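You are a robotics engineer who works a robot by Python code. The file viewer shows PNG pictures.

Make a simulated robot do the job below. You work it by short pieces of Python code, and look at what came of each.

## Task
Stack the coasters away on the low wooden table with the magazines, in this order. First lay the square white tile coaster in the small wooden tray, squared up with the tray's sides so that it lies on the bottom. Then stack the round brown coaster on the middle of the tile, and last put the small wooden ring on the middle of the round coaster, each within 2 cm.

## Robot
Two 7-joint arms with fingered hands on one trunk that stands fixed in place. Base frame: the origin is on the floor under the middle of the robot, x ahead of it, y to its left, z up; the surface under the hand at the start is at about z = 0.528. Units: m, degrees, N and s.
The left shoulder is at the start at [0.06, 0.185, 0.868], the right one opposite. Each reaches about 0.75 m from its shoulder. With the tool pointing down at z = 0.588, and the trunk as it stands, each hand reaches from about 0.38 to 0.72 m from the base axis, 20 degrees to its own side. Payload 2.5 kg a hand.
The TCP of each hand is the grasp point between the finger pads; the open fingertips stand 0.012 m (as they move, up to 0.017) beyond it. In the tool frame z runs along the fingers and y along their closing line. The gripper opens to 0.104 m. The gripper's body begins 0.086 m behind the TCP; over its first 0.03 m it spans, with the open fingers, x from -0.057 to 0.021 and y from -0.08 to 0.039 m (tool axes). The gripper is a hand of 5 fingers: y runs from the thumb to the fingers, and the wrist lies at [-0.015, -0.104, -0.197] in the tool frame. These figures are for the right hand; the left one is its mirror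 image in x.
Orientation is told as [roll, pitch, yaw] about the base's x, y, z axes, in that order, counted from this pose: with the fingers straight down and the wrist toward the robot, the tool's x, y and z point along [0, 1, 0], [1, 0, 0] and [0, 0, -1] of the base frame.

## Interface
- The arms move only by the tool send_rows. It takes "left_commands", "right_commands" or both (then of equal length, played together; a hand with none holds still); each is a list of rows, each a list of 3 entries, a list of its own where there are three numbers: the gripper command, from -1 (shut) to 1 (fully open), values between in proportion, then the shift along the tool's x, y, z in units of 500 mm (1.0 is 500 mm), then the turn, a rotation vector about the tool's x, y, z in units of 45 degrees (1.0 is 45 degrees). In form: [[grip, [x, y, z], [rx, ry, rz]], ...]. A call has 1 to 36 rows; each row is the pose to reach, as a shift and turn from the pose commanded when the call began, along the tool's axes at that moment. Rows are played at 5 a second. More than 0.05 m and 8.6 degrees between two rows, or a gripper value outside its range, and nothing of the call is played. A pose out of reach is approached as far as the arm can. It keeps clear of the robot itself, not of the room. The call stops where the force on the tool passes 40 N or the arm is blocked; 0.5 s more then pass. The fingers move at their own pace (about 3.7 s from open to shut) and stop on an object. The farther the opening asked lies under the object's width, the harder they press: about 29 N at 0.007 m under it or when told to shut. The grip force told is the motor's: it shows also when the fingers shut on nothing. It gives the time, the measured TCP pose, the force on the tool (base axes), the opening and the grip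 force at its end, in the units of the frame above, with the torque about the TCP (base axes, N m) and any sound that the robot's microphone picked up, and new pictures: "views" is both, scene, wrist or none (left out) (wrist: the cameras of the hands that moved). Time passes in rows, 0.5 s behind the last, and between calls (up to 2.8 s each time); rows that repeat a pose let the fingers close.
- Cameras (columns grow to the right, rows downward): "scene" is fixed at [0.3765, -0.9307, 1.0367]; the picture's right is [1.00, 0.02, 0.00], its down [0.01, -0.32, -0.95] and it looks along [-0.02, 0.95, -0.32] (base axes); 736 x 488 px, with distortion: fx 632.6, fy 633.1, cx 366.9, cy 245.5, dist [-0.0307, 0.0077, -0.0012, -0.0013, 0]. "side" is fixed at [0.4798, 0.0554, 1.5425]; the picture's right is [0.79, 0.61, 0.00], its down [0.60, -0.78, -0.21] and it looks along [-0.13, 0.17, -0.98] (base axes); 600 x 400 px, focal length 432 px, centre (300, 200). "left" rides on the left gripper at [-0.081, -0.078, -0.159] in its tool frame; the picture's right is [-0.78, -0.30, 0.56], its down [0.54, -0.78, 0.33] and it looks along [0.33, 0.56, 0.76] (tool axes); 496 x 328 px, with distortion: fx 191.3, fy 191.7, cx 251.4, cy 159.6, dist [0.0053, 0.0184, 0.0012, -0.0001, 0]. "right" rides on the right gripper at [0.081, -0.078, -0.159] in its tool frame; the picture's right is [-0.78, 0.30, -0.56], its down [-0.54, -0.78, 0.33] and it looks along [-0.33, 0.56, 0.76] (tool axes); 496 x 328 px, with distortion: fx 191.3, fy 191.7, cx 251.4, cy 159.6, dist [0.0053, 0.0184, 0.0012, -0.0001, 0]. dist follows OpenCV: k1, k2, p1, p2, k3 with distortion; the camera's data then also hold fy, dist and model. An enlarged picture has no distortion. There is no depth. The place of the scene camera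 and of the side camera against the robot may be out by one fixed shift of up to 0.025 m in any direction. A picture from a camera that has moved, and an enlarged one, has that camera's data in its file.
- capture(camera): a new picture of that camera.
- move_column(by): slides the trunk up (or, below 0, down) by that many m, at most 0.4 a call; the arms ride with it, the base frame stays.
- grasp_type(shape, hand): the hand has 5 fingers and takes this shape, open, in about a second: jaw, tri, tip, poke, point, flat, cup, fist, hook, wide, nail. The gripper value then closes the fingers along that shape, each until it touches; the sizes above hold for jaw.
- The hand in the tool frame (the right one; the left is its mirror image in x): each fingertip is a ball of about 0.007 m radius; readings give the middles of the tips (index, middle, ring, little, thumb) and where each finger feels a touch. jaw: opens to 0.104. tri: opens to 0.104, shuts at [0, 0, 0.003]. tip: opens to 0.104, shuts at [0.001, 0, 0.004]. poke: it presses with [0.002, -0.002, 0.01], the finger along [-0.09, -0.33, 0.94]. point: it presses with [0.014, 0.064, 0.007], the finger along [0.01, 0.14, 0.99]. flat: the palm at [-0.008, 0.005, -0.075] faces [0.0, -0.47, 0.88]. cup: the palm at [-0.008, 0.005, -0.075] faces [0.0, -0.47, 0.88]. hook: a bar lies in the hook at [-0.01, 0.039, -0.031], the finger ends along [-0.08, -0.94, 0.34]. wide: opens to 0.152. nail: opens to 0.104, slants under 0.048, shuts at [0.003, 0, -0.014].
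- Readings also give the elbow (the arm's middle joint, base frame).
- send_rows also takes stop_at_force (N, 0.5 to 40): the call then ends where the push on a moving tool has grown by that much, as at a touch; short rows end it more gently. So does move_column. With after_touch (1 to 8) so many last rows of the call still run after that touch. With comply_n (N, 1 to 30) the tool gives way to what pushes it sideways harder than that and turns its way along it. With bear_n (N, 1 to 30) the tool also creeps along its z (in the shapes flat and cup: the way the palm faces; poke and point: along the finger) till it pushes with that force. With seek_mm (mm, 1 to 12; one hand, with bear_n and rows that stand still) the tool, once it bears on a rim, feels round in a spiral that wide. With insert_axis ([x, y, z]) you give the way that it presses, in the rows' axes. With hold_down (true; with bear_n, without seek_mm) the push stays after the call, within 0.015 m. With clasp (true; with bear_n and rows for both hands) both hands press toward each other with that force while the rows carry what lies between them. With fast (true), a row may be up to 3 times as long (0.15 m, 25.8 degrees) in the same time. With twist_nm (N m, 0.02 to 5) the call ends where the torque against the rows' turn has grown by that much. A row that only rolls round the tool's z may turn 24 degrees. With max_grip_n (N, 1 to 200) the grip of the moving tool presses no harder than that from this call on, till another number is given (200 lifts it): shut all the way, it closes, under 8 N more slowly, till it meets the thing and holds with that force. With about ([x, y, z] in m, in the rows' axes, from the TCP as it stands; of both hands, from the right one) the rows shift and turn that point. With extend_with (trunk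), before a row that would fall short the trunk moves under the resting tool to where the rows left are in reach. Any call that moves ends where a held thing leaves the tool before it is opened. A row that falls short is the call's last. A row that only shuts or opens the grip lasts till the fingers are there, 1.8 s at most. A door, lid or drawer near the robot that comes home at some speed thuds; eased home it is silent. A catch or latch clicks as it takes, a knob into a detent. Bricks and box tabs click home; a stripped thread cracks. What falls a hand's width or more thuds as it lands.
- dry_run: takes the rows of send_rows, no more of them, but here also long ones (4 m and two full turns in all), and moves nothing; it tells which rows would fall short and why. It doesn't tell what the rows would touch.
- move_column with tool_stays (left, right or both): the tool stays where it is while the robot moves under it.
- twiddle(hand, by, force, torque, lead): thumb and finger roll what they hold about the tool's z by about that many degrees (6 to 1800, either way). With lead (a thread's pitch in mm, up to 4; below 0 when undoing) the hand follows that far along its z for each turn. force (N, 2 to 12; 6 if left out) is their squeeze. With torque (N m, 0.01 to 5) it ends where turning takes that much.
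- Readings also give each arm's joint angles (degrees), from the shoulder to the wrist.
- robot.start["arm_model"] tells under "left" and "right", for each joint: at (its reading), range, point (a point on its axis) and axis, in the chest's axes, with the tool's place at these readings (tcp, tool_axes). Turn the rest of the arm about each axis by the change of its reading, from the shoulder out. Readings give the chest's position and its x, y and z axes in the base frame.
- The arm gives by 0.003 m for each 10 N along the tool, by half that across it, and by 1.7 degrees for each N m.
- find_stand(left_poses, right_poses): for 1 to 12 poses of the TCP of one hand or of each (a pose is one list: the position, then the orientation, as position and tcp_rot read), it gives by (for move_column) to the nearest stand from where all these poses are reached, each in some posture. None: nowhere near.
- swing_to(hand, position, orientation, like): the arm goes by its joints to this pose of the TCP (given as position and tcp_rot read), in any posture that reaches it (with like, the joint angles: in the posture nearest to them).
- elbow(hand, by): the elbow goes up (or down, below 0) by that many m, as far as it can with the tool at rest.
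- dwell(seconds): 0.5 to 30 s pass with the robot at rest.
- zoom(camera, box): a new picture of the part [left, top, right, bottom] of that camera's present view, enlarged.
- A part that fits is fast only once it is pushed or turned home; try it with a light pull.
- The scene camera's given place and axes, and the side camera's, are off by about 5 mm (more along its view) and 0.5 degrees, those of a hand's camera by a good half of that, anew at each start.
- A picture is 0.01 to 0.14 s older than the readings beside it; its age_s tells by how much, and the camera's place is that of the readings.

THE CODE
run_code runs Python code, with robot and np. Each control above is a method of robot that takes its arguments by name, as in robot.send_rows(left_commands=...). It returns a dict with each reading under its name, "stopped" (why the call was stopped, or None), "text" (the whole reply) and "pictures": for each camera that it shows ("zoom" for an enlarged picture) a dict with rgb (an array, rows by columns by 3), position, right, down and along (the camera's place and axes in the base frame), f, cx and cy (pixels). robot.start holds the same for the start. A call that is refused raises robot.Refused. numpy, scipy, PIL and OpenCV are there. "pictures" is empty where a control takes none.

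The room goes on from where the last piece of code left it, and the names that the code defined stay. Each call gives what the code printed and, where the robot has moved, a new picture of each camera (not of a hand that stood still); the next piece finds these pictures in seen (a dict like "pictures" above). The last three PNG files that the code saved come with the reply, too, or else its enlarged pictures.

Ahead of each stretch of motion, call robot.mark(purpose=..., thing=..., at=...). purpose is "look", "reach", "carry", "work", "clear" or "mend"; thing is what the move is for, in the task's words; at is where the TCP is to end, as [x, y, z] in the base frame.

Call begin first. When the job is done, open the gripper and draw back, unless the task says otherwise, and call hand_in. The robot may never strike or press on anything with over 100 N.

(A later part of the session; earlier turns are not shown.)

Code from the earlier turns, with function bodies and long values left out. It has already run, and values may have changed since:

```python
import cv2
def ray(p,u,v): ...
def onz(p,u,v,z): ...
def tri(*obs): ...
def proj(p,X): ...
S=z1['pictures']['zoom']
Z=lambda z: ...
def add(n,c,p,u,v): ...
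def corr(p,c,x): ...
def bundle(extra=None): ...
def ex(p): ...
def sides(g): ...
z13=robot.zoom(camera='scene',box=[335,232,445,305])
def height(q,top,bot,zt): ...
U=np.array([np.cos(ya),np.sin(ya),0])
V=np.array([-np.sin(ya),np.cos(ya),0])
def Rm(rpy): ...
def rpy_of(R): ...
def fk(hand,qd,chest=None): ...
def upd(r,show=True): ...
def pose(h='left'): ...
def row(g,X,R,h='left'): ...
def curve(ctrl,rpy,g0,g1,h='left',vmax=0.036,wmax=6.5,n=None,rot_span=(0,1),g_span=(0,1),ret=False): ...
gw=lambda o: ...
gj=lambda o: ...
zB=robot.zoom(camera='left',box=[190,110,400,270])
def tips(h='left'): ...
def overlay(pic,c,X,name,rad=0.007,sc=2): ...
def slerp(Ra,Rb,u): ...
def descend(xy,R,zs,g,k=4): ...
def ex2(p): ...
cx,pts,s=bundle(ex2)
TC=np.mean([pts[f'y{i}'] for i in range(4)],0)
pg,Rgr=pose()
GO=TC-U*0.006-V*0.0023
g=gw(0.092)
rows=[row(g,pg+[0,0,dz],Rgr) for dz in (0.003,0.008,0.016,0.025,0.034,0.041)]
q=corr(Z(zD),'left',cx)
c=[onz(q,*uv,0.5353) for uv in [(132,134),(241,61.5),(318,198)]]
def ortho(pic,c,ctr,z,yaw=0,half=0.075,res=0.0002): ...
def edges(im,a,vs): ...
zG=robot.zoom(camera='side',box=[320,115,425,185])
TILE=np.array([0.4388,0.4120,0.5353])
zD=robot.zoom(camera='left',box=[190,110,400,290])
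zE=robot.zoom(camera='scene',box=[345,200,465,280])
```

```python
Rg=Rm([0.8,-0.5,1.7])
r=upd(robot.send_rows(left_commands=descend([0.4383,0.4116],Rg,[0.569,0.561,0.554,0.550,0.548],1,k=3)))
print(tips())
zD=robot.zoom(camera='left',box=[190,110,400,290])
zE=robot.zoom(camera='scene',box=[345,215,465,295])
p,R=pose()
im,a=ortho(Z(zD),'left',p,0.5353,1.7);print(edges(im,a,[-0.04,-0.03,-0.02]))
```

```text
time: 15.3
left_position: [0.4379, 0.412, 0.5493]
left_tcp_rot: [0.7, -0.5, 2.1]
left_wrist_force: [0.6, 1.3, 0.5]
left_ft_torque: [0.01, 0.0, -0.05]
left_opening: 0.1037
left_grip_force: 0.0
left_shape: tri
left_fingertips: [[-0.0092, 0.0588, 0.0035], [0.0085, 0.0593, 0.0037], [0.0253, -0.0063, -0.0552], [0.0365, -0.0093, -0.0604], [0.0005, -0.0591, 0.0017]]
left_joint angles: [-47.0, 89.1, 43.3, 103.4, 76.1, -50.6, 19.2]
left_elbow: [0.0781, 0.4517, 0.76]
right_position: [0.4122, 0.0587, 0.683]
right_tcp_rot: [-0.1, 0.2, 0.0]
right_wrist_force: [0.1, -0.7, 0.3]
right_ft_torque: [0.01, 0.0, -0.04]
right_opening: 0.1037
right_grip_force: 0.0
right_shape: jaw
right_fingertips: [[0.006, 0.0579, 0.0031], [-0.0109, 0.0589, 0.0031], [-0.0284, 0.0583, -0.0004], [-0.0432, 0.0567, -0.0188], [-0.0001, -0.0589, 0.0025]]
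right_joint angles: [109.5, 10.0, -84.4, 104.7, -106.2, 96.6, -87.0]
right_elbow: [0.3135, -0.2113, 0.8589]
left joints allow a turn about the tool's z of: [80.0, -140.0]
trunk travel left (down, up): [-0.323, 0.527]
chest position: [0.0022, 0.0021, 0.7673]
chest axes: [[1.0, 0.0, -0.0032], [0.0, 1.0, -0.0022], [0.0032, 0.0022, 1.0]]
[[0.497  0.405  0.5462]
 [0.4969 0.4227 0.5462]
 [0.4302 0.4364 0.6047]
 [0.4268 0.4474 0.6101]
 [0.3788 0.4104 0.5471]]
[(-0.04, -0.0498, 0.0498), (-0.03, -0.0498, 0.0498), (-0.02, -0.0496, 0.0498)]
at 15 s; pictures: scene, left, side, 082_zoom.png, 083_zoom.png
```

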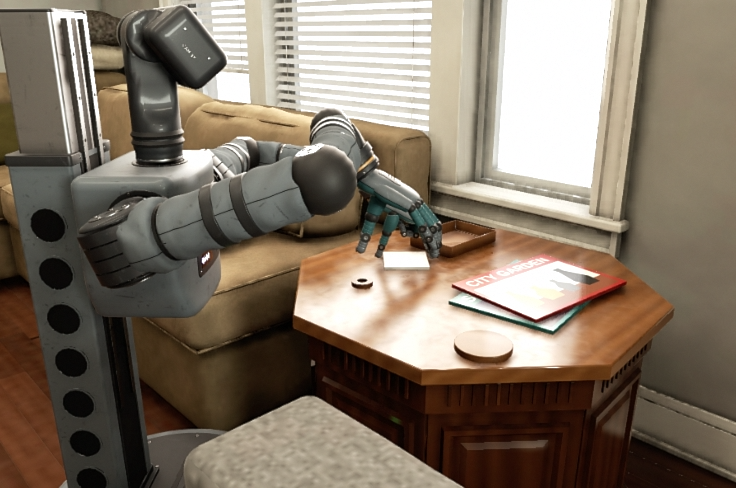

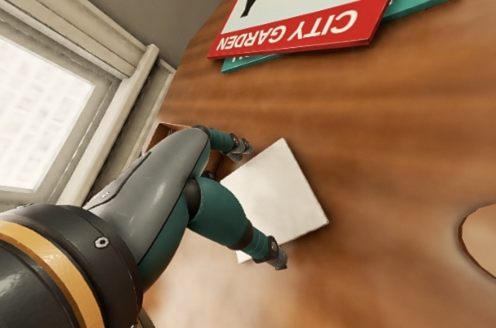

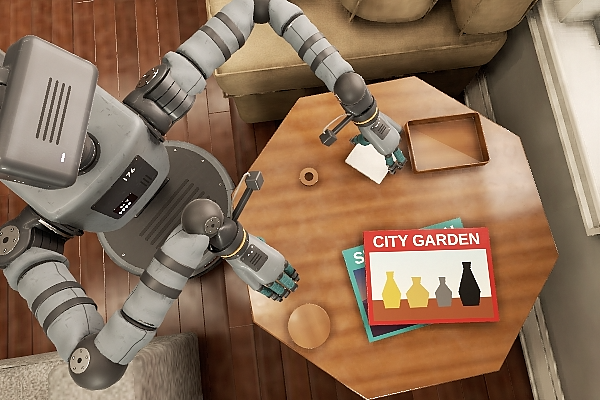

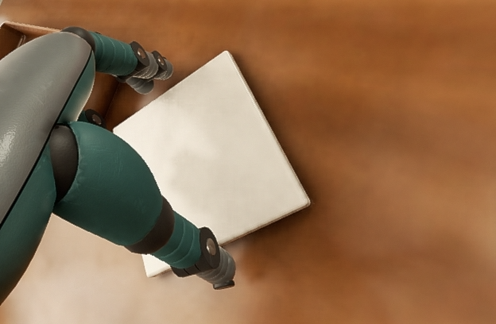

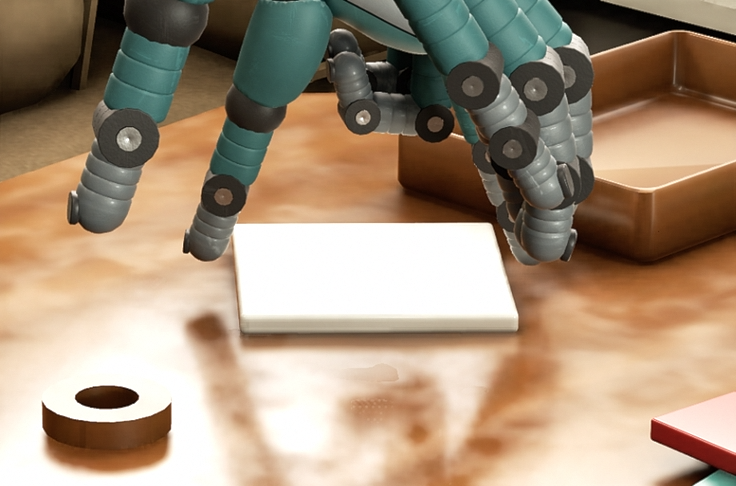

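```python
p,R=pose()
zs=[0.5465,0.544,0.542]+list(np.arange(0.5405,0.5335,-0.001))
r=upd(robot.send_rows(left_commands=descend([p[0]+0.0005,p[1]],Rm([0.7,-0.6,1.9]),zs,1,k=2),stop_at_force=6))
print(tips())
zD=robot.zoom(camera='left',box=[190,110,400,290])
zE=robot.zoom(camera='scene',box=[345,215,465,295])
```

```text
time: 18.1
left_position: [0.4404, 0.4116, 0.5385]
left_tcp_rot: [0.7, -0.9, 1.5]
left_wrist_force: [-1.1, 0.2, 2.5]
left_ft_torque: [0.05, -0.14, 0.03]
left_opening: 0.1039
left_grip_force: 0.1
left_shape: tri
left_fingertips: [[-0.0092, 0.0588, 0.0035], [0.0087, 0.06, 0.0035], [0.0253, -0.0063, -0.0552], [0.0365, -0.0093, -0.0604], [0.0003, -0.0601, 0.0015]]
left_touch: [-, [0.0073, 0.0629, 0.0123], -, -, -]
left_joint angles: [-47.9, 89.5, 41.6, 103.0, 75.4, -47.6, 19.6]
left_elbow: [0.0785, 0.4571, 0.7642]
right_position: [0.4121, 0.0587, 0.6828]
right_tcp_rot: [-0.1, 0.3, 0.0]
right_wrist_force: [0.4, -0.9, -1.2]
right_ft_torque: [0.02, 0.02, 0.02]
right_opening: 0.1037
right_grip_force: 0.0
right_shape: jaw
right_fingertips: [[0.006, 0.0579, 0.0031], [-0.0109, 0.0589, 0.0031], [-0.0284, 0.0583, -0.0004], [-0.0432, 0.0567, -0.0188], [-0.0001, -0.0589, 0.0025]]
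right_joint angles: [109.5, 10.0, -84.4, 104.6, -106.2, 96.6, -87.1]
right_elbow: [0.3111, -0.2133, 0.8578]
left joints allow a turn about the tool's z of: [80.0, -140.0]
trunk travel left (down, up): [-0.323, 0.527]
chest position: [0.002, 0.002, 0.7672]
chest axes: [[1.0, -0.0001, -0.0028], [0.0001, 1.0, -0.002], [0.0028, 0.002, 1.0]]
stopped in row 11 (left hand): the force on the tool changed by as much as was asked; the commanded pose now lies on the row's line, as far along as the tool got
[[0.4995 0.404  0.5358]
 [0.5002 0.4219 0.536 ]
 [0.4326 0.436  0.5939]
 [0.4292 0.4471 0.5992]
 [0.3803 0.4103 0.5361]]
at 18 s; pictures: scene, left, side, 086_zoom.png, 087_zoom.png
```

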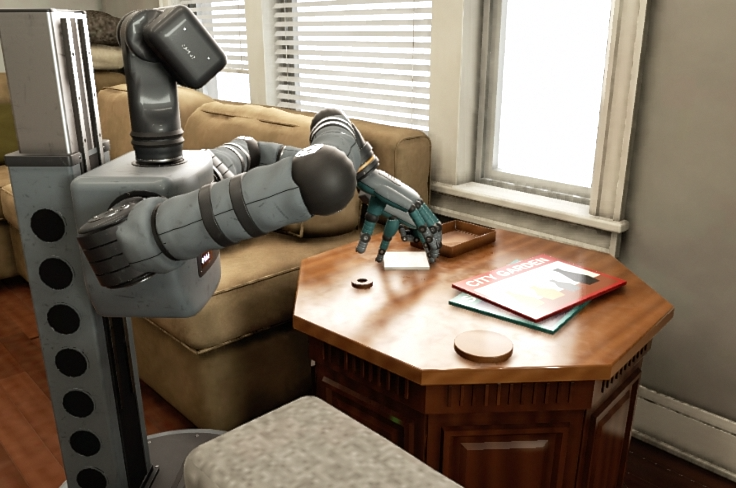

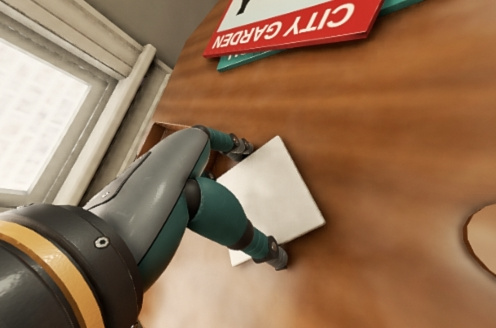

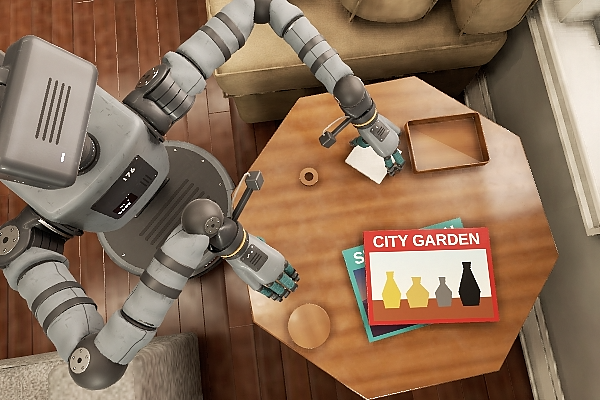

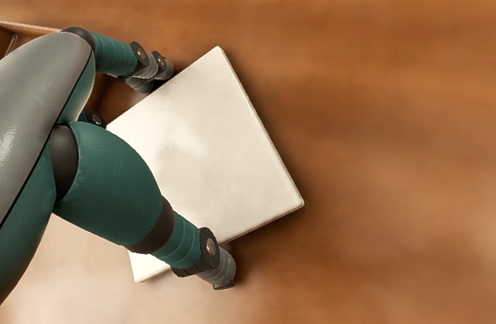

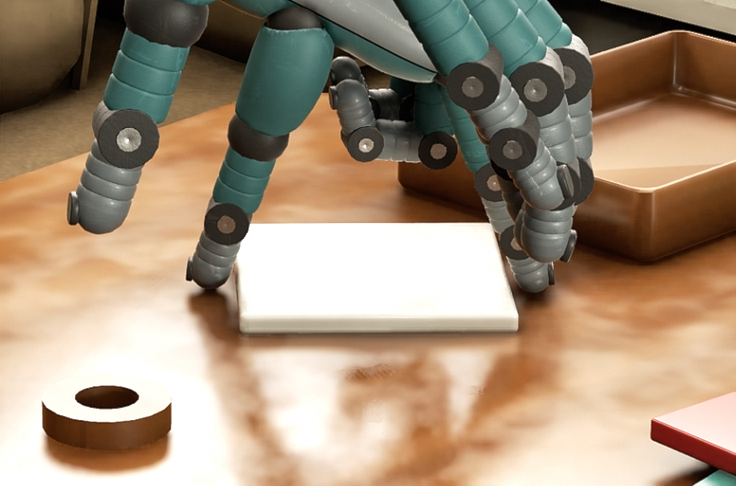

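```python
p,R=pose();X=p+[-0.0008,0,-0.0013];Rg=Rm([0.6,-1.4,1.5])
rows=[row(1,X,Rg)]+[row(gj(0.091),X,Rg)]*3
r=upd(robot.send_rows(left_commands=rows,max_grip_n=12))
print(tips())
zD=robot.zoom(camera='left',box=[190,110,400,290])
zE=robot.zoom(camera='scene',box=[345,215,465,295])
zF=robot.zoom(camera='left',box=[200,120,290,180])
```

```text
time: 19.9
left_position: [0.4386, 0.4094, 0.5383]
left_tcp_rot: [0.7, -1.0, 1.5]
left_wrist_force: [0.2, -0.3, 3.7]
left_mean force: [-0.04, -0.2, 3.77]
left_ft_torque: [0.03, -0.01, -0.02]
left_opening: 0.0955
left_grip_force: 12.1
left_shape: tri
left_fingertips: [[-0.0091, 0.0551, 0.0044], [0.0093, 0.0564, 0.005], [0.0253, -0.0055, -0.0645], [0.0368, -0.007, -0.0676], [0.0002, -0.0541, 0.0031]]
left_touch: [[-0.0094, 0.0511, 0.0034], [0.0086, 0.0519, 0.0049], -, -, [0.0002, -0.0499, 0.0018]]
left_joint angles: [-47.7, 88.9, 41.7, 103.4, 75.2, -47.7, 19.4]
left_elbow: [0.0803, 0.4555, 0.7634]
right_position: [0.4121, 0.0586, 0.6829]
right_tcp_rot: [-0.1, 0.2, 0.0]
right_wrist_force: [-0.6, -0.1, 0.7]
right_mean force: [-0.11, 0.13, 0.24]
right_ft_torque: [0.03, 0.05, -0.02]
right_opening: 0.1037
right_grip_force: 0.2
right_shape: jaw
right_fingertips: [[0.006, 0.0579, 0.0031], [-0.0109, 0.0589, 0.0031], [-0.0284, 0.0583, -0.0004], [-0.0432, 0.0567, -0.0188], [-0.0001, -0.0589, 0.0025]]
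right_joint angles: [109.5, 10.0, -84.4, 104.6, -106.2, 96.6, -87.1]
right_elbow: [0.3111, -0.2133, 0.8578]
left joints allow a turn about the tool's z of: [80.0, -140.0]
trunk travel left (down, up): [-0.323, 0.527]
chest position: [0.002, 0.0018, 0.7673]
chest axes: [[1.0, -0.0001, -0.0028], [0.0001, 1.0, -0.0019], [0.0028, 0.0019, 1.0]]
[[0.494  0.4018 0.5348]
 [0.4948 0.4202 0.5344]
 [0.4313 0.4337 0.603 ]
 [0.4295 0.4451 0.6062]
 [0.3846 0.4082 0.5343]]
at 20 s; pictures: scene, left, side, 090_zoom.png, 091_zoom.png, 092_zoom.png
```

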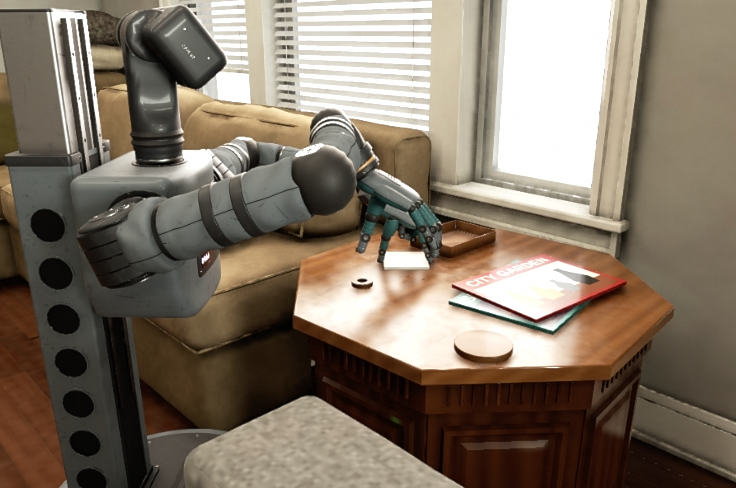

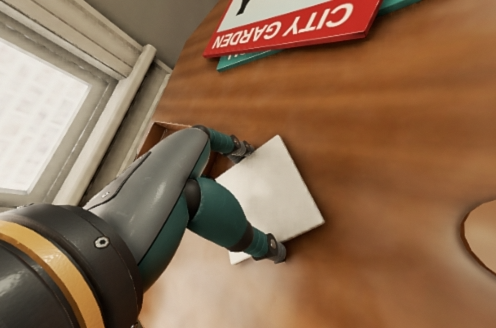

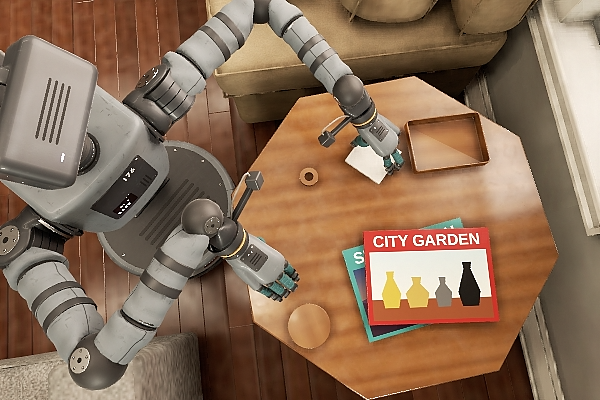

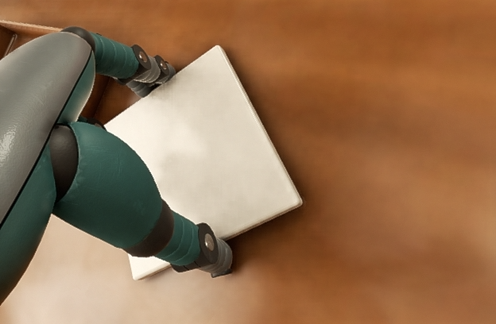

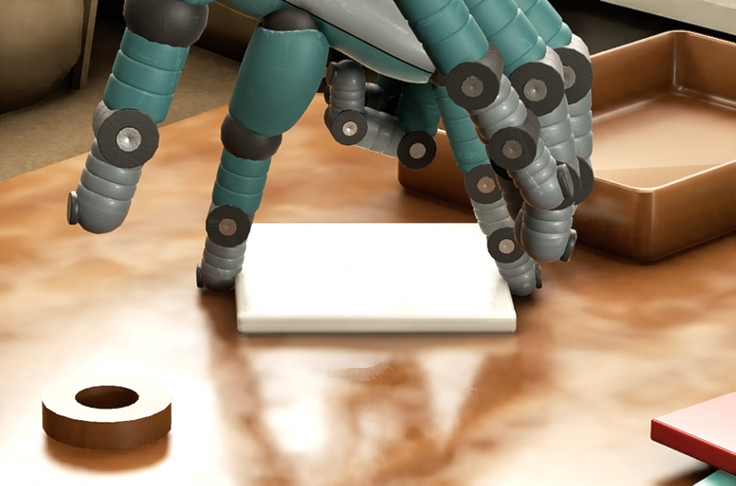

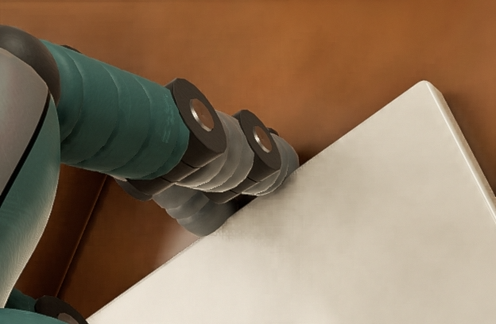

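```python
pg,Rgr=pose();g=gj(0.091);ref=Z(zD)
robot.mark(purpose='carry',thing='square white tile coaster',at=[float(GO[0]),float(GO[1]),0.542])
rows=[row(g,pg+[0,0,dz],Rgr) for dz in (0.003,0.008,0.014)]
r=upd(robot.send_rows(left_commands=rows))
zD=robot.zoom(camera='left',box=[190,110,400,290])
zE=robot.zoom(camera='scene',box=[345,215,465,295])
zF=robot.zoom(camera='left',box=[200,120,290,180])
```

```text
time: 21.0
left_position: [0.4377, 0.4114, 0.5522]
left_tcp_rot: [0.8, -0.8, 1.5]
left_wrist_force: [-0.1, -0.2, -1.0]
left_ft_torque: [-0.02, 0.03, 0.01]
left_opening: 0.0955
left_grip_force: 12.0
left_shape: tri
left_fingertips: [[-0.0072, 0.0555, 0.004], [0.0087, 0.0546, 0.0044], [0.0258, -0.0055, -0.0652], [0.0369, -0.0064, -0.0698], [0.0002, -0.0541, 0.0031]]
left_touch: [[-0.0082, 0.0504, 0.0039], [0.0087, 0.0496, 0.0038], -, -, [0.0004, -0.0498, 0.0022]]
left_joint angles: [-46.0, 88.5, 42.9, 103.7, 76.2, -50.9, 18.6]
left_elbow: [0.0737, 0.4542, 0.7594]
right_position: [0.4122, 0.0587, 0.6831]
right_tcp_rot: [-0.1, 0.2, 0.0]
right_wrist_force: [-0.2, -0.3, 0.3]
right_ft_torque: [0.0, 0.0, 0.01]
right_opening: 0.1037
right_grip_force: 0.1
right_shape: jaw
right_fingertips: [[0.006, 0.0579, 0.0031], [-0.0109, 0.0589, 0.0031], [-0.0284, 0.0583, -0.0004], [-0.0432, 0.0567, -0.0188], [-0.0001, -0.0589, 0.0025]]
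right_joint angles: [109.6, 10.1, -84.4, 104.7, -106.1, 96.6, -87.0]
right_elbow: [0.3121, -0.214, 0.8583]
left joints allow a turn about the tool's z of: [80.0, -140.0]
trunk travel left (down, up): [-0.323, 0.527]
chest position: [0.0023, 0.0022, 0.7672]
chest axes: [[1.0, 0.0001, -0.0032], [-0.0001, 1.0, -0.0023], [0.0032, 0.0023, 1.0]]
at 21 s; pictures: scene, left, side, 095_zoom.png, 096_zoom.png, 097_zoom.png
```

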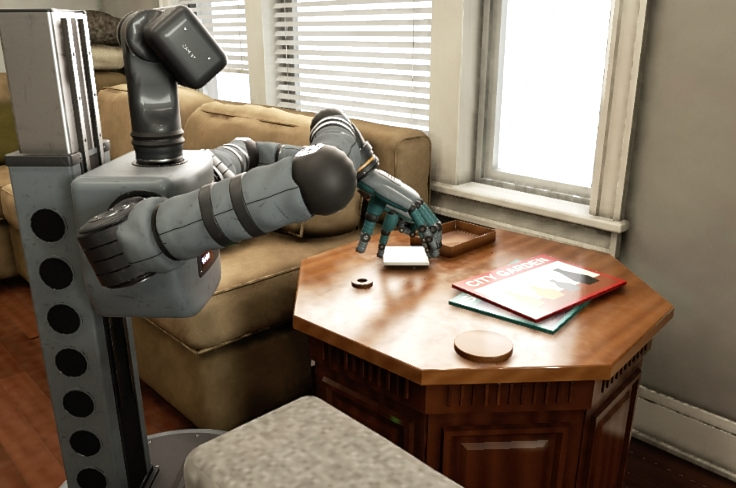

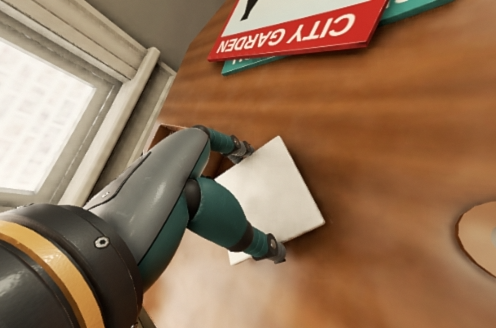

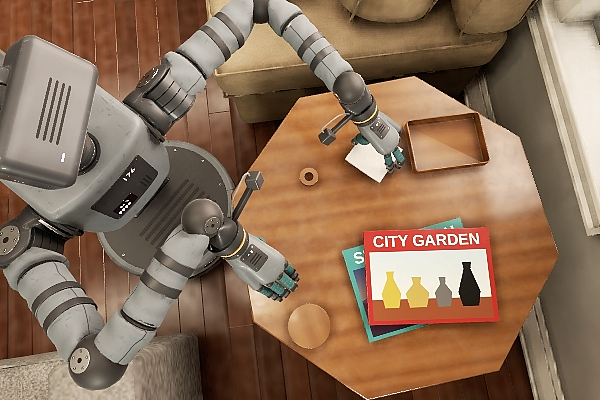

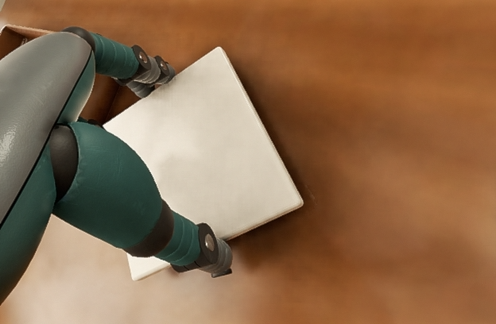

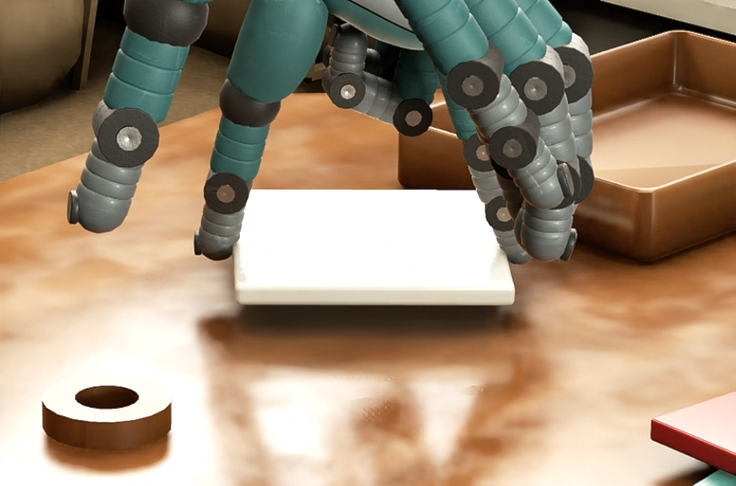

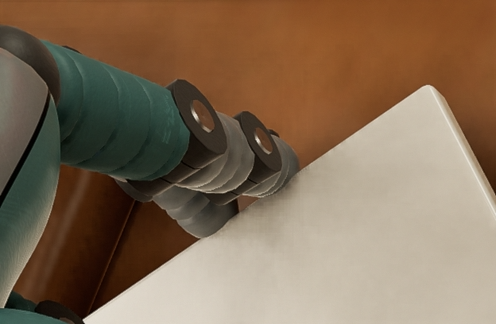

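```python
p,R=pose()
GO=TC-U*0.005-V*0.002
rows,ps=curve([[p[0]-0.003,p[1]-0.003,0.60],[p[0]+0.01,p[1]+0.01,0.60],[GO[0],GO[1],0.60],[GO[0],GO[1],0.577]],[-0.3,-1.0,44.5],g,g,vmax=0.024,rot_span=(0.1,0.95),ret=True)
def clear(ps,half=0.05,low=0.012):
    a=np.linspace(-half,half,11);G=np.array([[x,y,low] for x in a for y in a]+[[0,.066,low],[0,-.066,low]]);out=[]
    for q_ in ps:
        W=q_[:3]+G@Rm(q_[3:]).T-TC;du=np.abs(W@U)-0.091;dv=np.abs(W@V)-0.066
        out.append((round(float(np.min(np.maximum(du,dv))),3),round(float(W[:,2].min()),3)))
    return out
cl=clear(ps);print(cl)
d=robot.dry_run(left_commands=rows);print(len(rows),d['text'])
if 'every row is in reach' in d['text'] and all(a>0.008 or b>0.005 for a,b in cl):
    r=upd(robot.send_rows(left_commands=rows))
    zD=robot.zoom(camera='left',box=[170,90,420,310])
    zE=robot.zoom(camera='scene',box=[395,190,515,270])
    zG=robot.zoom(camera='side',box=[385,100,505,180])
```

```text
[(0.018, -0.016), (0.018, -0.007), (0.013, 0.007), (-0.001, 0.018), (-0.021, 0.022), (-0.043, 0.024), (-0.057, 0.024), (-0.063, 0.023), (-0.066, 0.021), (-0.063, 0.018), (-0.064, 0.014), (-0.064, 0.009), (-0.064, 0.005)]
13 every row is in reach
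left fingertips at the last pose, as now bent (base frame): [[0.603, 0.57, 0.573], [0.591, 0.582, 0.573], [0.536, 0.551, 0.64], [0.526, 0.559, 0.645], [0.519, 0.499, 0.572]]
at 21 s; pictures: scene, side
```

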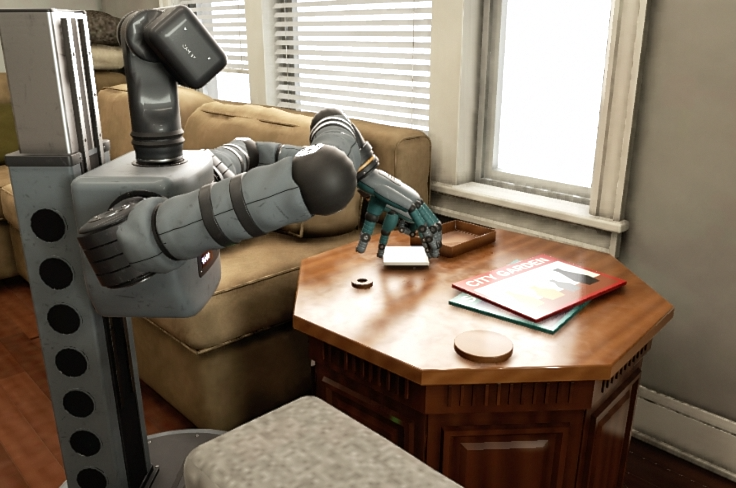

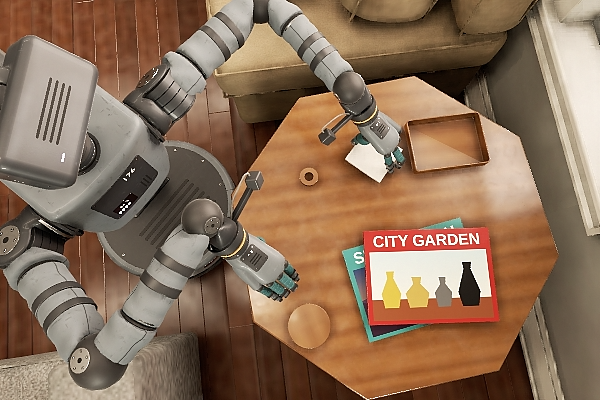

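```python
r=upd(robot.send_rows(left_commands=rows))
zD=robot.zoom(camera='left',box=[170,90,420,310])
zE=robot.zoom(camera='scene',box=[395,190,515,270])
zG=robot.zoom(camera='side',box=[385,100,505,180])
```

```text
time: 24.8
left_position: [0.5574, 0.5352, 0.5762]
left_tcp_rot: [-0.7, -0.9, 44.7]
left_wrist_force: [-0.3, -0.2, -1.4]
left_ft_torque: [-0.03, 0.03, 0.02]
left_opening: 0.0959
left_grip_force: 12.1
left_shape: tri
left_fingertips: [[-0.0072, 0.0555, 0.004], [0.0087, 0.0546, 0.0044], [0.0249, -0.0036, -0.0656], [0.0369, -0.0064, -0.0698], [0.0002, -0.0563, 0.0029]]
left_touch: [[-0.0081, 0.0505, 0.004], [0.0085, 0.0495, 0.0043], -, -, [-0.0004, -0.0496, 0.002]]
left_joint angles: [-65.1, 129.7, 32.0, 47.5, 103.7, -42.8, 42.2]
left_elbow: [0.2294, 0.3873, 0.8255]
right_position: [0.4122, 0.0587, 0.683]
right_tcp_rot: [-0.1, 0.2, 0.0]
right_wrist_force: [0.2, -1.1, -0.8]
right_ft_torque: [0.0, 0.01, 0.03]
right_opening: 0.1037
right_grip_force: 0.0
right_shape: jaw
right_fingertips: [[0.006, 0.0579, 0.0031], [-0.0109, 0.0589, 0.0031], [-0.0284, 0.0583, -0.0004], [-0.0432, 0.0567, -0.0188], [-0.0001, -0.0589, 0.0025]]
right_joint angles: [109.6, 10.1, -84.4, 104.9, -106.2, 96.7, -86.9]
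right_elbow: [0.3159, -0.2128, 0.8579]
left joints allow a turn about the tool's z of: [20.0, -10.0]
trunk travel left (down, up): [-0.323, 0.527]
chest position: [0.0032, 0.0013, 0.7685]
chest axes: [[1.0, 0.0, -0.0041], [0.0, 1.0, -0.0024], [0.0041, 0.0024, 1.0]]
at 25 s; pictures: scene, left, side, 102_zoom.png, 103_zoom.png, 104_zoom.png
```

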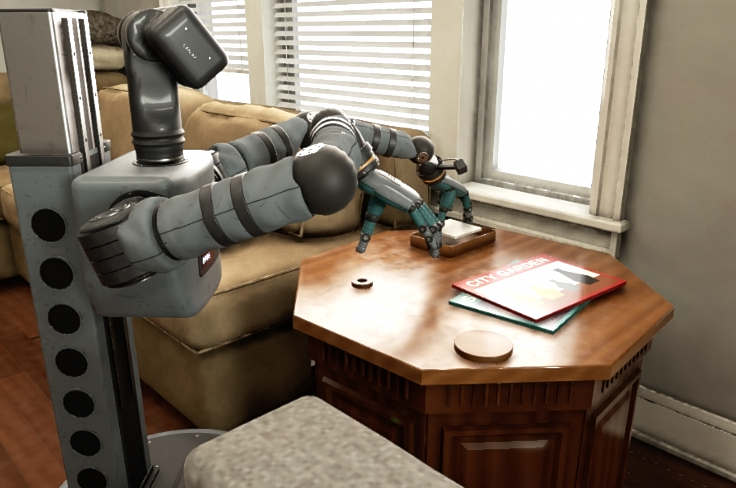

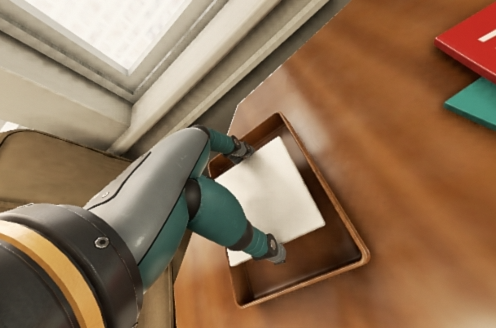

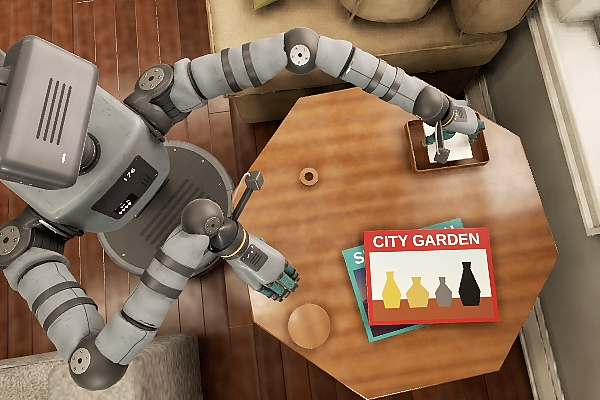

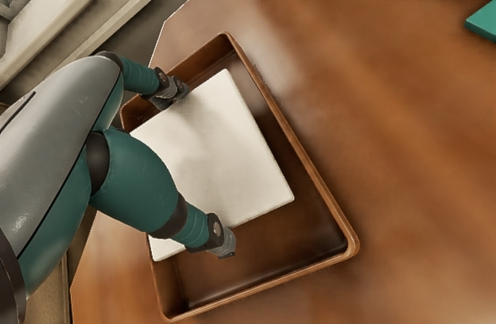

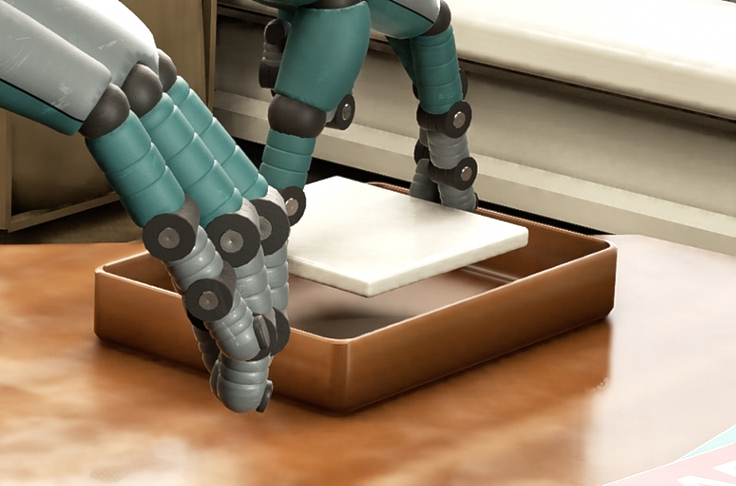

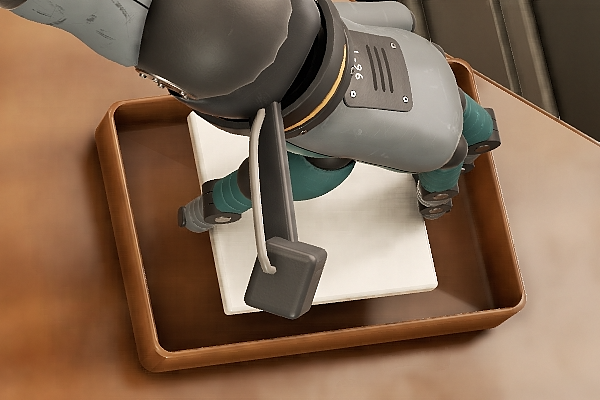

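```python
qs,qc,ql=corr(Z(zG),'side',cx),corr(Z(zE),'scene',cx),corr(Z(zD),'left',cx)
cs=[tri((qs,226,311),(qc,368,283),(ql,293,198))[0],tri((qs,437,285),(qc,529,229),(ql,226,68))[0],tri((qs,190,110),(ql,153,260))[0]]
for c in cs: print(c,(c-TC)@U,(c-TC)@V)
for d in (cs[1]-cs[0],cs[2]-cs[0]): print(np.degrees(np.arctan2(d[1],d[0])),np.linalg.norm(d))
for uv in [(226,31),(358,252),(168,321)]:
    c=onz(ql,*uv,0.5585);print((c-TC)@U,(c-TC)@V)
```

```text
[0.5548 0.4673 0.5716] -0.05689875346977542 -0.04924631442399924
[0.6265 0.5368 0.5719] 0.04297238506213596 -0.05025318596238306
[0.4861 0.539  0.5742] -0.055351870303012356 0.05005637340835352
44.072380318349325 0.09987680613363206
133.75754974569634 0.09934867702137526
0.0861454847755834 -0.061886157038720455
-0.08897027655492956 -0.06216119361356489
-0.08807297173002566 0.06128602215790538
at 25 s; pictures: none, as the robot has not moved
```

```python
p,R=pose()
zs=[0.572,0.567,0.562,0.557,0.552,0.548,0.546]+list(np.arange(0.5448,0.536,-0.001))
rows=descend(p[:2]+0.0005*U[:2],Rm([-1.6,-0.9,45.2]),zs,g,k=4)
d=robot.dry_run(left_commands=rows);print(d['text'])
if 'every row is in reach' in d['text']:
    r=upd(robot.send_rows(left_commands=rows,stop_at_force=3))
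    print(tips())
    zD=robot.zoom(camera='left',box=[170,90,420,310])
    zE=robot.zoom(camera='scene',box=[395,190,515,270])
    zG=robot.zoom(camera='side',box=[385,100,505,180])
```

```text
every row is in reach
left fingertips at the last pose, as now bent (base frame): [[0.603, 0.571, 0.534], [0.591, 0.583, 0.533], [0.536, 0.553, 0.602], [0.526, 0.56, 0.605], [0.519, 0.498, 0.532]]
time: 27.9
left_position: [0.5589, 0.5384, 0.5427]
left_tcp_rot: [-1.4, -1.1, 45.1]
left_wrist_force: [0.9, -0.2, 1.6]
left_ft_torque: [0.06, -0.08, -0.04]
left_opening: 0.0956
left_grip_force: 12.0
left_shape: tri
left_fingertips: [[-0.0072, 0.0555, 0.004], [0.0087, 0.0546, 0.0044], [0.0249, -0.0036, -0.0656], [0.0369, -0.0064, -0.0698], [0.0002, -0.0563, 0.0029]]
left_touch: [[-0.0087, 0.0497, 0.0038], [0.0103, 0.0504, 0.0057], -, -, [0.0002, -0.0494, 0.0017]]
left_joint angles: [-65.7, 140.5, 1.7, 46.5, 141.1, -28.3, 32.4]
left_elbow: [0.257, 0.3565, 0.8315]
right_position: [0.4122, 0.0588, 0.6828]
right_tcp_rot: [-0.1, 0.2, 0.0]
right_wrist_force: [1.0, 0.2, 0.2]
right_ft_torque: [-0.03, 0.03, -0.01]
right_opening: 0.1037
right_grip_force: 0.0
right_shape: jaw
right_fingertips: [[0.006, 0.0579, 0.0031], [-0.0109, 0.0589, 0.0031], [-0.0284, 0.0583, -0.0004], [-0.0432, 0.0567, -0.0188], [-0.0001, -0.0589, 0.0025]]
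right_joint angles: [109.6, 10.0, -84.4, 104.8, -106.1, 96.7, -86.9]
right_elbow: [0.3133, -0.211, 0.8604]
left joints allow a turn about the tool's z of: [10.0, 0.0]
trunk travel left (down, up): [-0.322, 0.528]
chest position: [0.0031, 0.0011, 0.768]
chest axes: [[1.0, 0.0, -0.004], [0.0, 1.0, -0.002], [0.004, 0.002, 1.0]]
stopped in row 13 (left hand): the force on the tool changed by as much as was asked; the commanded pose now lies on the row's line, as far along as the tool got
[[0.6033 0.5726 0.5399]
 [0.5914 0.5832 0.5391]
 [0.5367 0.5537 0.6076]
 [0.5261 0.5602 0.6114]
 [0.5191 0.4987 0.5387]]
at 28 s; pictures: scene, left, side, 108_zoom.png, 109_zoom.png, 110_zoom.png
```

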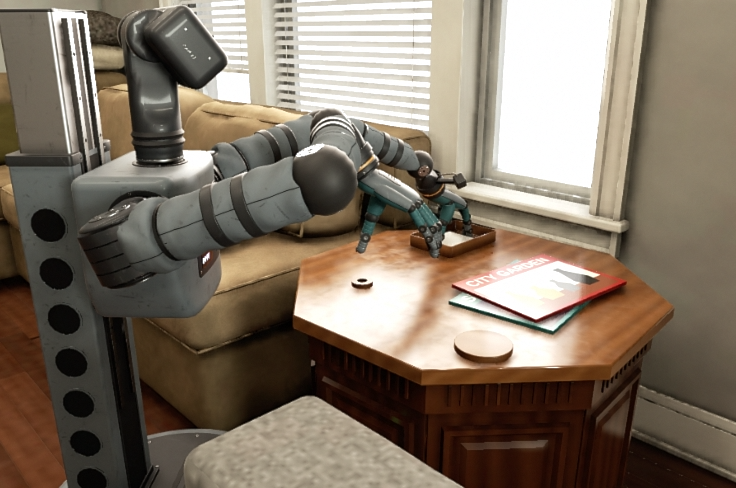

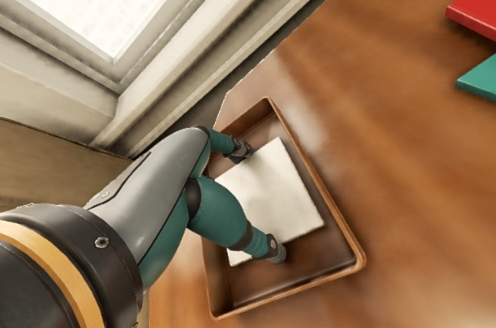

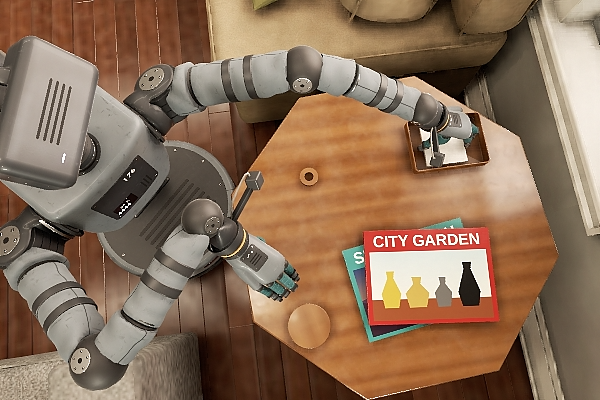

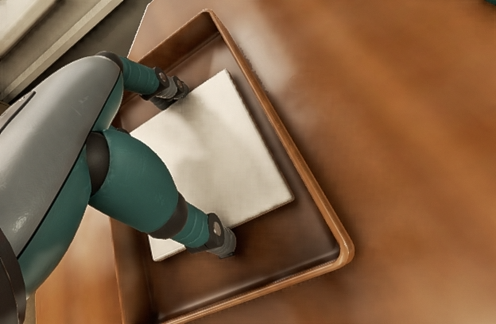

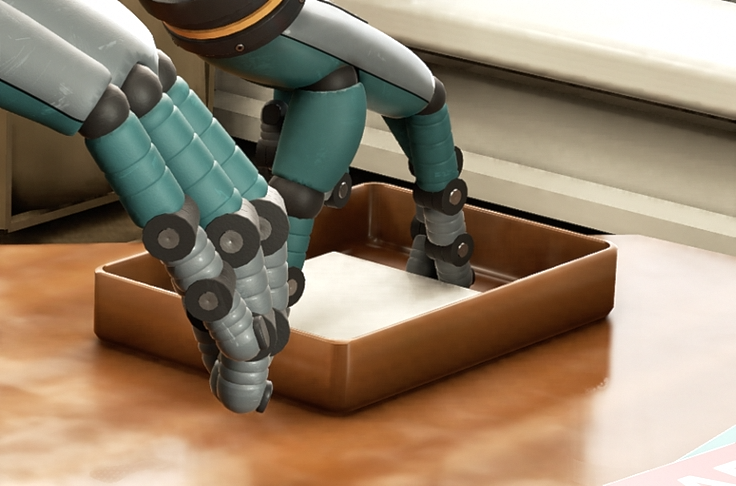

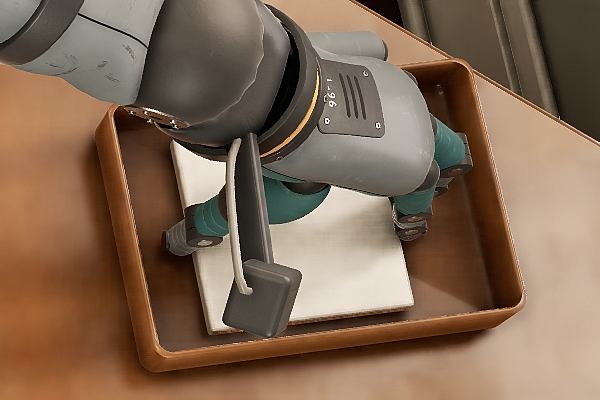

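```python
p,R=pose()
robot.mark(purpose='clear',thing='square white tile coaster',at=[float(p[0]),float(p[1]),0.588])
rows=[row(1,p,R)]*2+[row(1,p+[0,0,dz],R) for dz in (0.004,0.012,0.024,0.037,0.045)]
r=upd(robot.send_rows(left_commands=rows))
RC=pts['round'].copy();p,R=pose()
rowsL,psL=curve([[p[0]-0.03,p[1]-0.06,0.62],[RC[0]-0.01,RC[1]+0.06,0.63],[RC[0],RC[1],0.568]],[0.7,-0.9,-12],1,1,n=24,ret=True)
rowsR,psR=curve([[0.45,-0.22,0.683],[0.30,-0.38,0.683]],[0,0,-10],1,1,h='right',n=20,ret=True)
rowsR+= [rowsR[-1]]*4
print(robot.dry_run(left_commands=rowsL,right_commands=rowsR)['text'])
print(psL)
```

```text
time: 30.1
left_position: [0.558, 0.5379, 0.5893]
left_tcp_rot: [-1.4, -0.9, 45.1]
left_wrist_force: [0.2, 0.3, -0.3]
left_ft_torque: [0.0, -0.01, 0.0]
left_opening: 0.0964
left_grip_force: 0.0
left_shape: tri
left_fingertips: [[-0.0083, 0.057, 0.0035], [0.0095, 0.0587, 0.0038], [0.0251, -0.007, -0.0582], [0.0359, -0.0072, -0.0619], [0.0001, -0.0595, 0.0006]]
left_joint angles: [-59.5, 137.7, 8.6, 46.5, 130.1, -36.3, 34.4]
left_elbow: [0.2465, 0.3657, 0.8522]
right_position: [0.4123, 0.0587, 0.6829]
right_tcp_rot: [-0.1, 0.2, 0.0]
right_wrist_force: [-0.9, 0.2, -0.7]
right_ft_torque: [0.0, -0.02, -0.02]
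right_opening: 0.1037
right_grip_force: 0.1
right_shape: jaw
right_fingertips: [[0.006, 0.0579, 0.0031], [-0.0109, 0.0589, 0.0031], [-0.0284, 0.0583, -0.0004], [-0.0432, 0.0567, -0.0188], [-0.0001, -0.0589, 0.0025]]
right_joint angles: [109.6, 10.0, -84.4, 104.8, -106.1, 96.7, -86.9]
right_elbow: [0.3133, -0.211, 0.8604]
left joints allow a turn about the tool's z of: [20.0, -20.0]
trunk travel left (down, up): [-0.322, 0.528]
chest position: [0.0032, 0.0012, 0.768]
chest axes: [[1.0, 0.0, -0.0041], [0.0, 1.0, -0.0022], [0.0041, 0.0022, 1.0]]
left hand would fall short: row 18, 19, 20, 21, 22, 23, 24 (row 18: joint 1, 2 at its end (1 is at the shoulder); short by 0.026 m and 2.0 degrees; the last pose is in reach with the trunk moved by -0.1 m; with extend_with the robot looks for a place from which the rows are in reach)
left fingertips at the last pose, as now bent (base frame): [[0.604, -0.018, 0.563], [0.61, -0.002, 0.563], [0.547, 0.027, 0.623], [0.549, 0.039, 0.628], [0.492, 0.014, 0.563]]
right fingertips at the last pose, as now bent (base frame): [[0.355, -0.385, 0.681], [0.353, -0.402, 0.679], [0.35, -0.419, 0.683], [0.346, -0.433, 0.702], [0.239, -0.37, 0.681]]
[[  0.5569   0.5356   0.5904  -1.3902  -0.9053  44.8109]
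 [  0.5544   0.5285   0.5931  -1.362   -0.9202  43.9767]
 [  0.5515   0.5165   0.5964  -1.3164  -0.9432  42.6468]
 [  0.5486   0.5001   0.5997  -1.2548  -0.9722  40.8709]
 [  0.5461   0.4796   0.603   -1.1783  -1.005   38.6985]
 [  0.544    0.4557   0.6058  -1.088   -1.0395  36.179 ]
 [  0.5423   0.4289   0.6084  -0.9854  -1.0732  33.3621]
 [  0.5409   0.3996   0.6104  -0.8721  -1.1042  30.2972]
 [  0.54     0.3683   0.612   -0.7497  -1.1304  27.034 ]
 [  0.5394   0.3356   0.613   -0.6205  -1.1504  23.622 ]
 [  0.5392   0.3019   0.6135  -0.4864  -1.1629  20.1108]
 [  0.5392   0.2678   0.6134  -0.35    -1.1671  16.55  ]
 [  0.5395   0.2336   0.6126  -0.2136  -1.1629  12.9892]
 [  0.5401   0.2      0.6112  -0.0795  -1.1504   9.478 ]
 [  0.5409   0.1673   0.609    0.0497  -1.1304   6.066 ]
 [  0.5418   0.1362   0.6061   0.1721  -1.1042   2.8028]
 [  0.5429   0.107    0.6025   0.2854  -1.0732  -0.2621]
 [  0.5442   0.0804   0.5981   0.388   -1.0395  -3.079 ]
 [  0.5455   0.0568   0.5929   0.4783  -1.005   -5.5985]
 [  0.5468   0.0368   0.5871   0.5548  -0.9722  -7.7709]
 [  0.5481   0.0211   0.5809   0.6164  -0.9432  -9.5468]
 [  0.5492   0.0099   0.5747   0.662   -0.9202 -10.8767]
 [  0.5501   0.0036   0.5699   0.6902  -0.9053 -11.7109]
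 [  0.5504   0.0016   0.568    0.7     -0.9    -12.    ]]
at 30 s; pictures: scene, left, side
```

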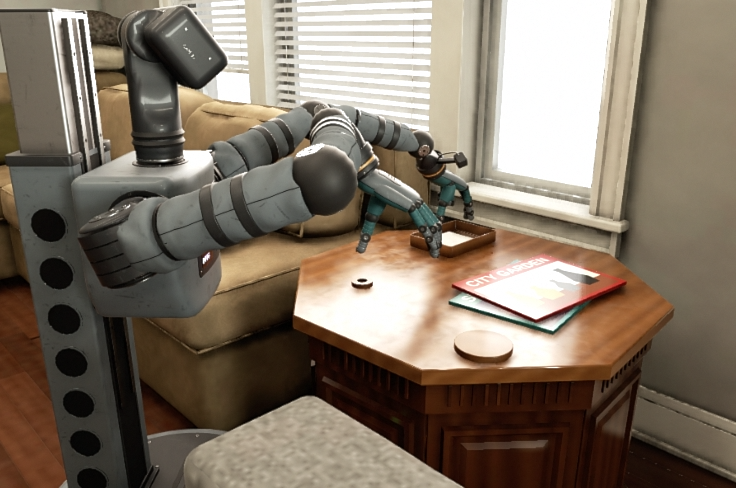

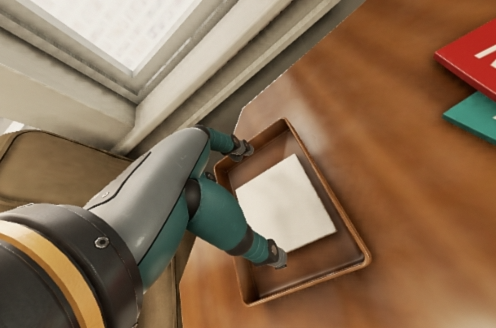

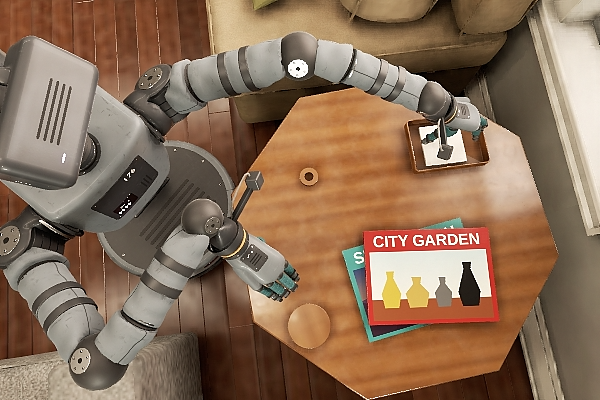

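```python
zT=robot.zoom(camera='left',box=[190,105,400,315]);zG=robot.zoom(camera='side',box=[385,100,505,180]);zE=robot.zoom(camera='scene',box=[395,190,515,270])
import time
t0=time.time()
RR=[row(1,[0.42,-0.18,0.683],Rm([0,0,-5]),'right'),row(1,[0.30,-0.38,0.683],Rm([0,0,-10]),'right')]
for via in [(0.45,0.40,0.62),(0.42,0.38,0.62),(0.40,0.35,0.60),(0.38,0.33,0.62),(0.38,0.38,0.62),(0.40,0.30,0.66),(0.42,0.40,0.68),(0.36,0.36,0.68)]:
    for yaw in (0,20):
        rows=[row(1,via,Rm([0,0,yaw])),row(1,[0.46,0.18,via[2]],Rm([0,0,-5])),row(1,[RC[0],RC[1],0.57],Rm([0,0,-15]))]
        d=robot.dry_run(left_commands=rows,right_commands=RR+RR[-1:]);print(via,yaw,d['text'].split('\n')[0][:150])
print(time.time()-t0)
```

```text
(0.45, 0.4, 0.62) 0 left hand would fall short: row 3 (row 3: joint 1, 2 at its end (1 is at the shoulder); short by 0.086 m and 4.0 degrees; the last pose is in reach wi
(0.45, 0.4, 0.62) 20 left hand would fall short: row 3 (row 3: joint 1, 2 at its end (1 is at the shoulder); short by 0.086 m and 4.0 degrees; the last pose is in reach wi
(0.42, 0.38, 0.62) 0 left hand would fall short: row 3 (row 3: joint 1, 2 at its end (1 is at the shoulder); short by 0.086 m and 4.0 degrees; the last pose is in reach wi
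(0.42, 0.38, 0.62) 20 left hand would fall short: row 3 (row 3: joint 1, 2 at its end (1 is at the shoulder); short by 0.086 m and 4.0 degrees; the last pose is in reach wi
(0.4, 0.35, 0.6) 0 left hand would fall short: row 3 (row 3: joint 1, 2 at its end (1 is at the shoulder); short by 0.087 m and 4.0 degrees; the last pose is in reach wi
(0.4, 0.35, 0.6) 20 left hand would fall short: row 3 (row 3: joint 1, 2 at its end (1 is at the shoulder); short by 0.087 m and 4.0 degrees; the last pose is in reach wi
(0.38, 0.33, 0.62) 0 left hand would fall short: row 3 (row 3: joint 1, 2 at its end (1 is at the shoulder); short by 0.086 m and 4.0 degrees; the last pose is in reach wi
(0.38, 0.33, 0.62) 20 left hand would fall short: row 3 (row 3: joint 1, 2 at its end (1 is at the shoulder); short by 0.086 m and 4.0 degrees; the last pose is in reach wi
(0.38, 0.38, 0.62) 0 left hand would fall short: row 3 (row 3: joint 1, 2 at its end (1 is at the shoulder); short by 0.086 m and 4.0 degrees; the last pose is in reach wi
(0.38, 0.38, 0.62) 20 left hand would fall short: row 3 (row 3: joint 1, 2 at its end (1 is at the shoulder); short by 0.086 m and 4.0 degrees; the last pose is in reach wi
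(0.4, 0.3, 0.66) 0 left hand would fall short: row 3 (row 3: joint 1, 2 at its end (1 is at the shoulder); short by 0.087 m and 4.0 degrees; the last pose is in reach wi
(0.4, 0.3, 0.66) 20 left hand would fall short: row 3 (row 3: joint 1, 2 at its end (1 is at the shoulder); short by 0.087 m and 4.0 degrees; the last pose is in reach wi
(0.42, 0.4, 0.68) 0 left hand would fall short: row 3 (row 3: joint 1, 2 at its end (1 is at the shoulder); short by 0.089 m and 4.0 degrees; the last pose is in reach wi
(0.42, 0.4, 0.68) 20 left hand would fall short: row 3 (row 3: joint 1, 2 at its end (1 is at the shoulder); short by 0.089 m and 4.0 degrees; the last pose is in reach wi
(0.36, 0.36, 0.68) 0 left hand would fall short: row 3 (row 3: joint 1, 2 at its end (1 is at the shoulder); short by 0.089 m and 4.0 degrees; the last pose is in reach wi
(0.36, 0.36, 0.68) 20 left hand would fall short: row 3 (row 3: joint 1, 2 at its end (1 is at the shoulder); short by 0.089 m and 4.0 degrees; the last pose is in reach wi
8.102835893630981
at 34 s; pictures: scene, side, 115_zoom.png, 116_zoom.png, 117_zoom.png
```

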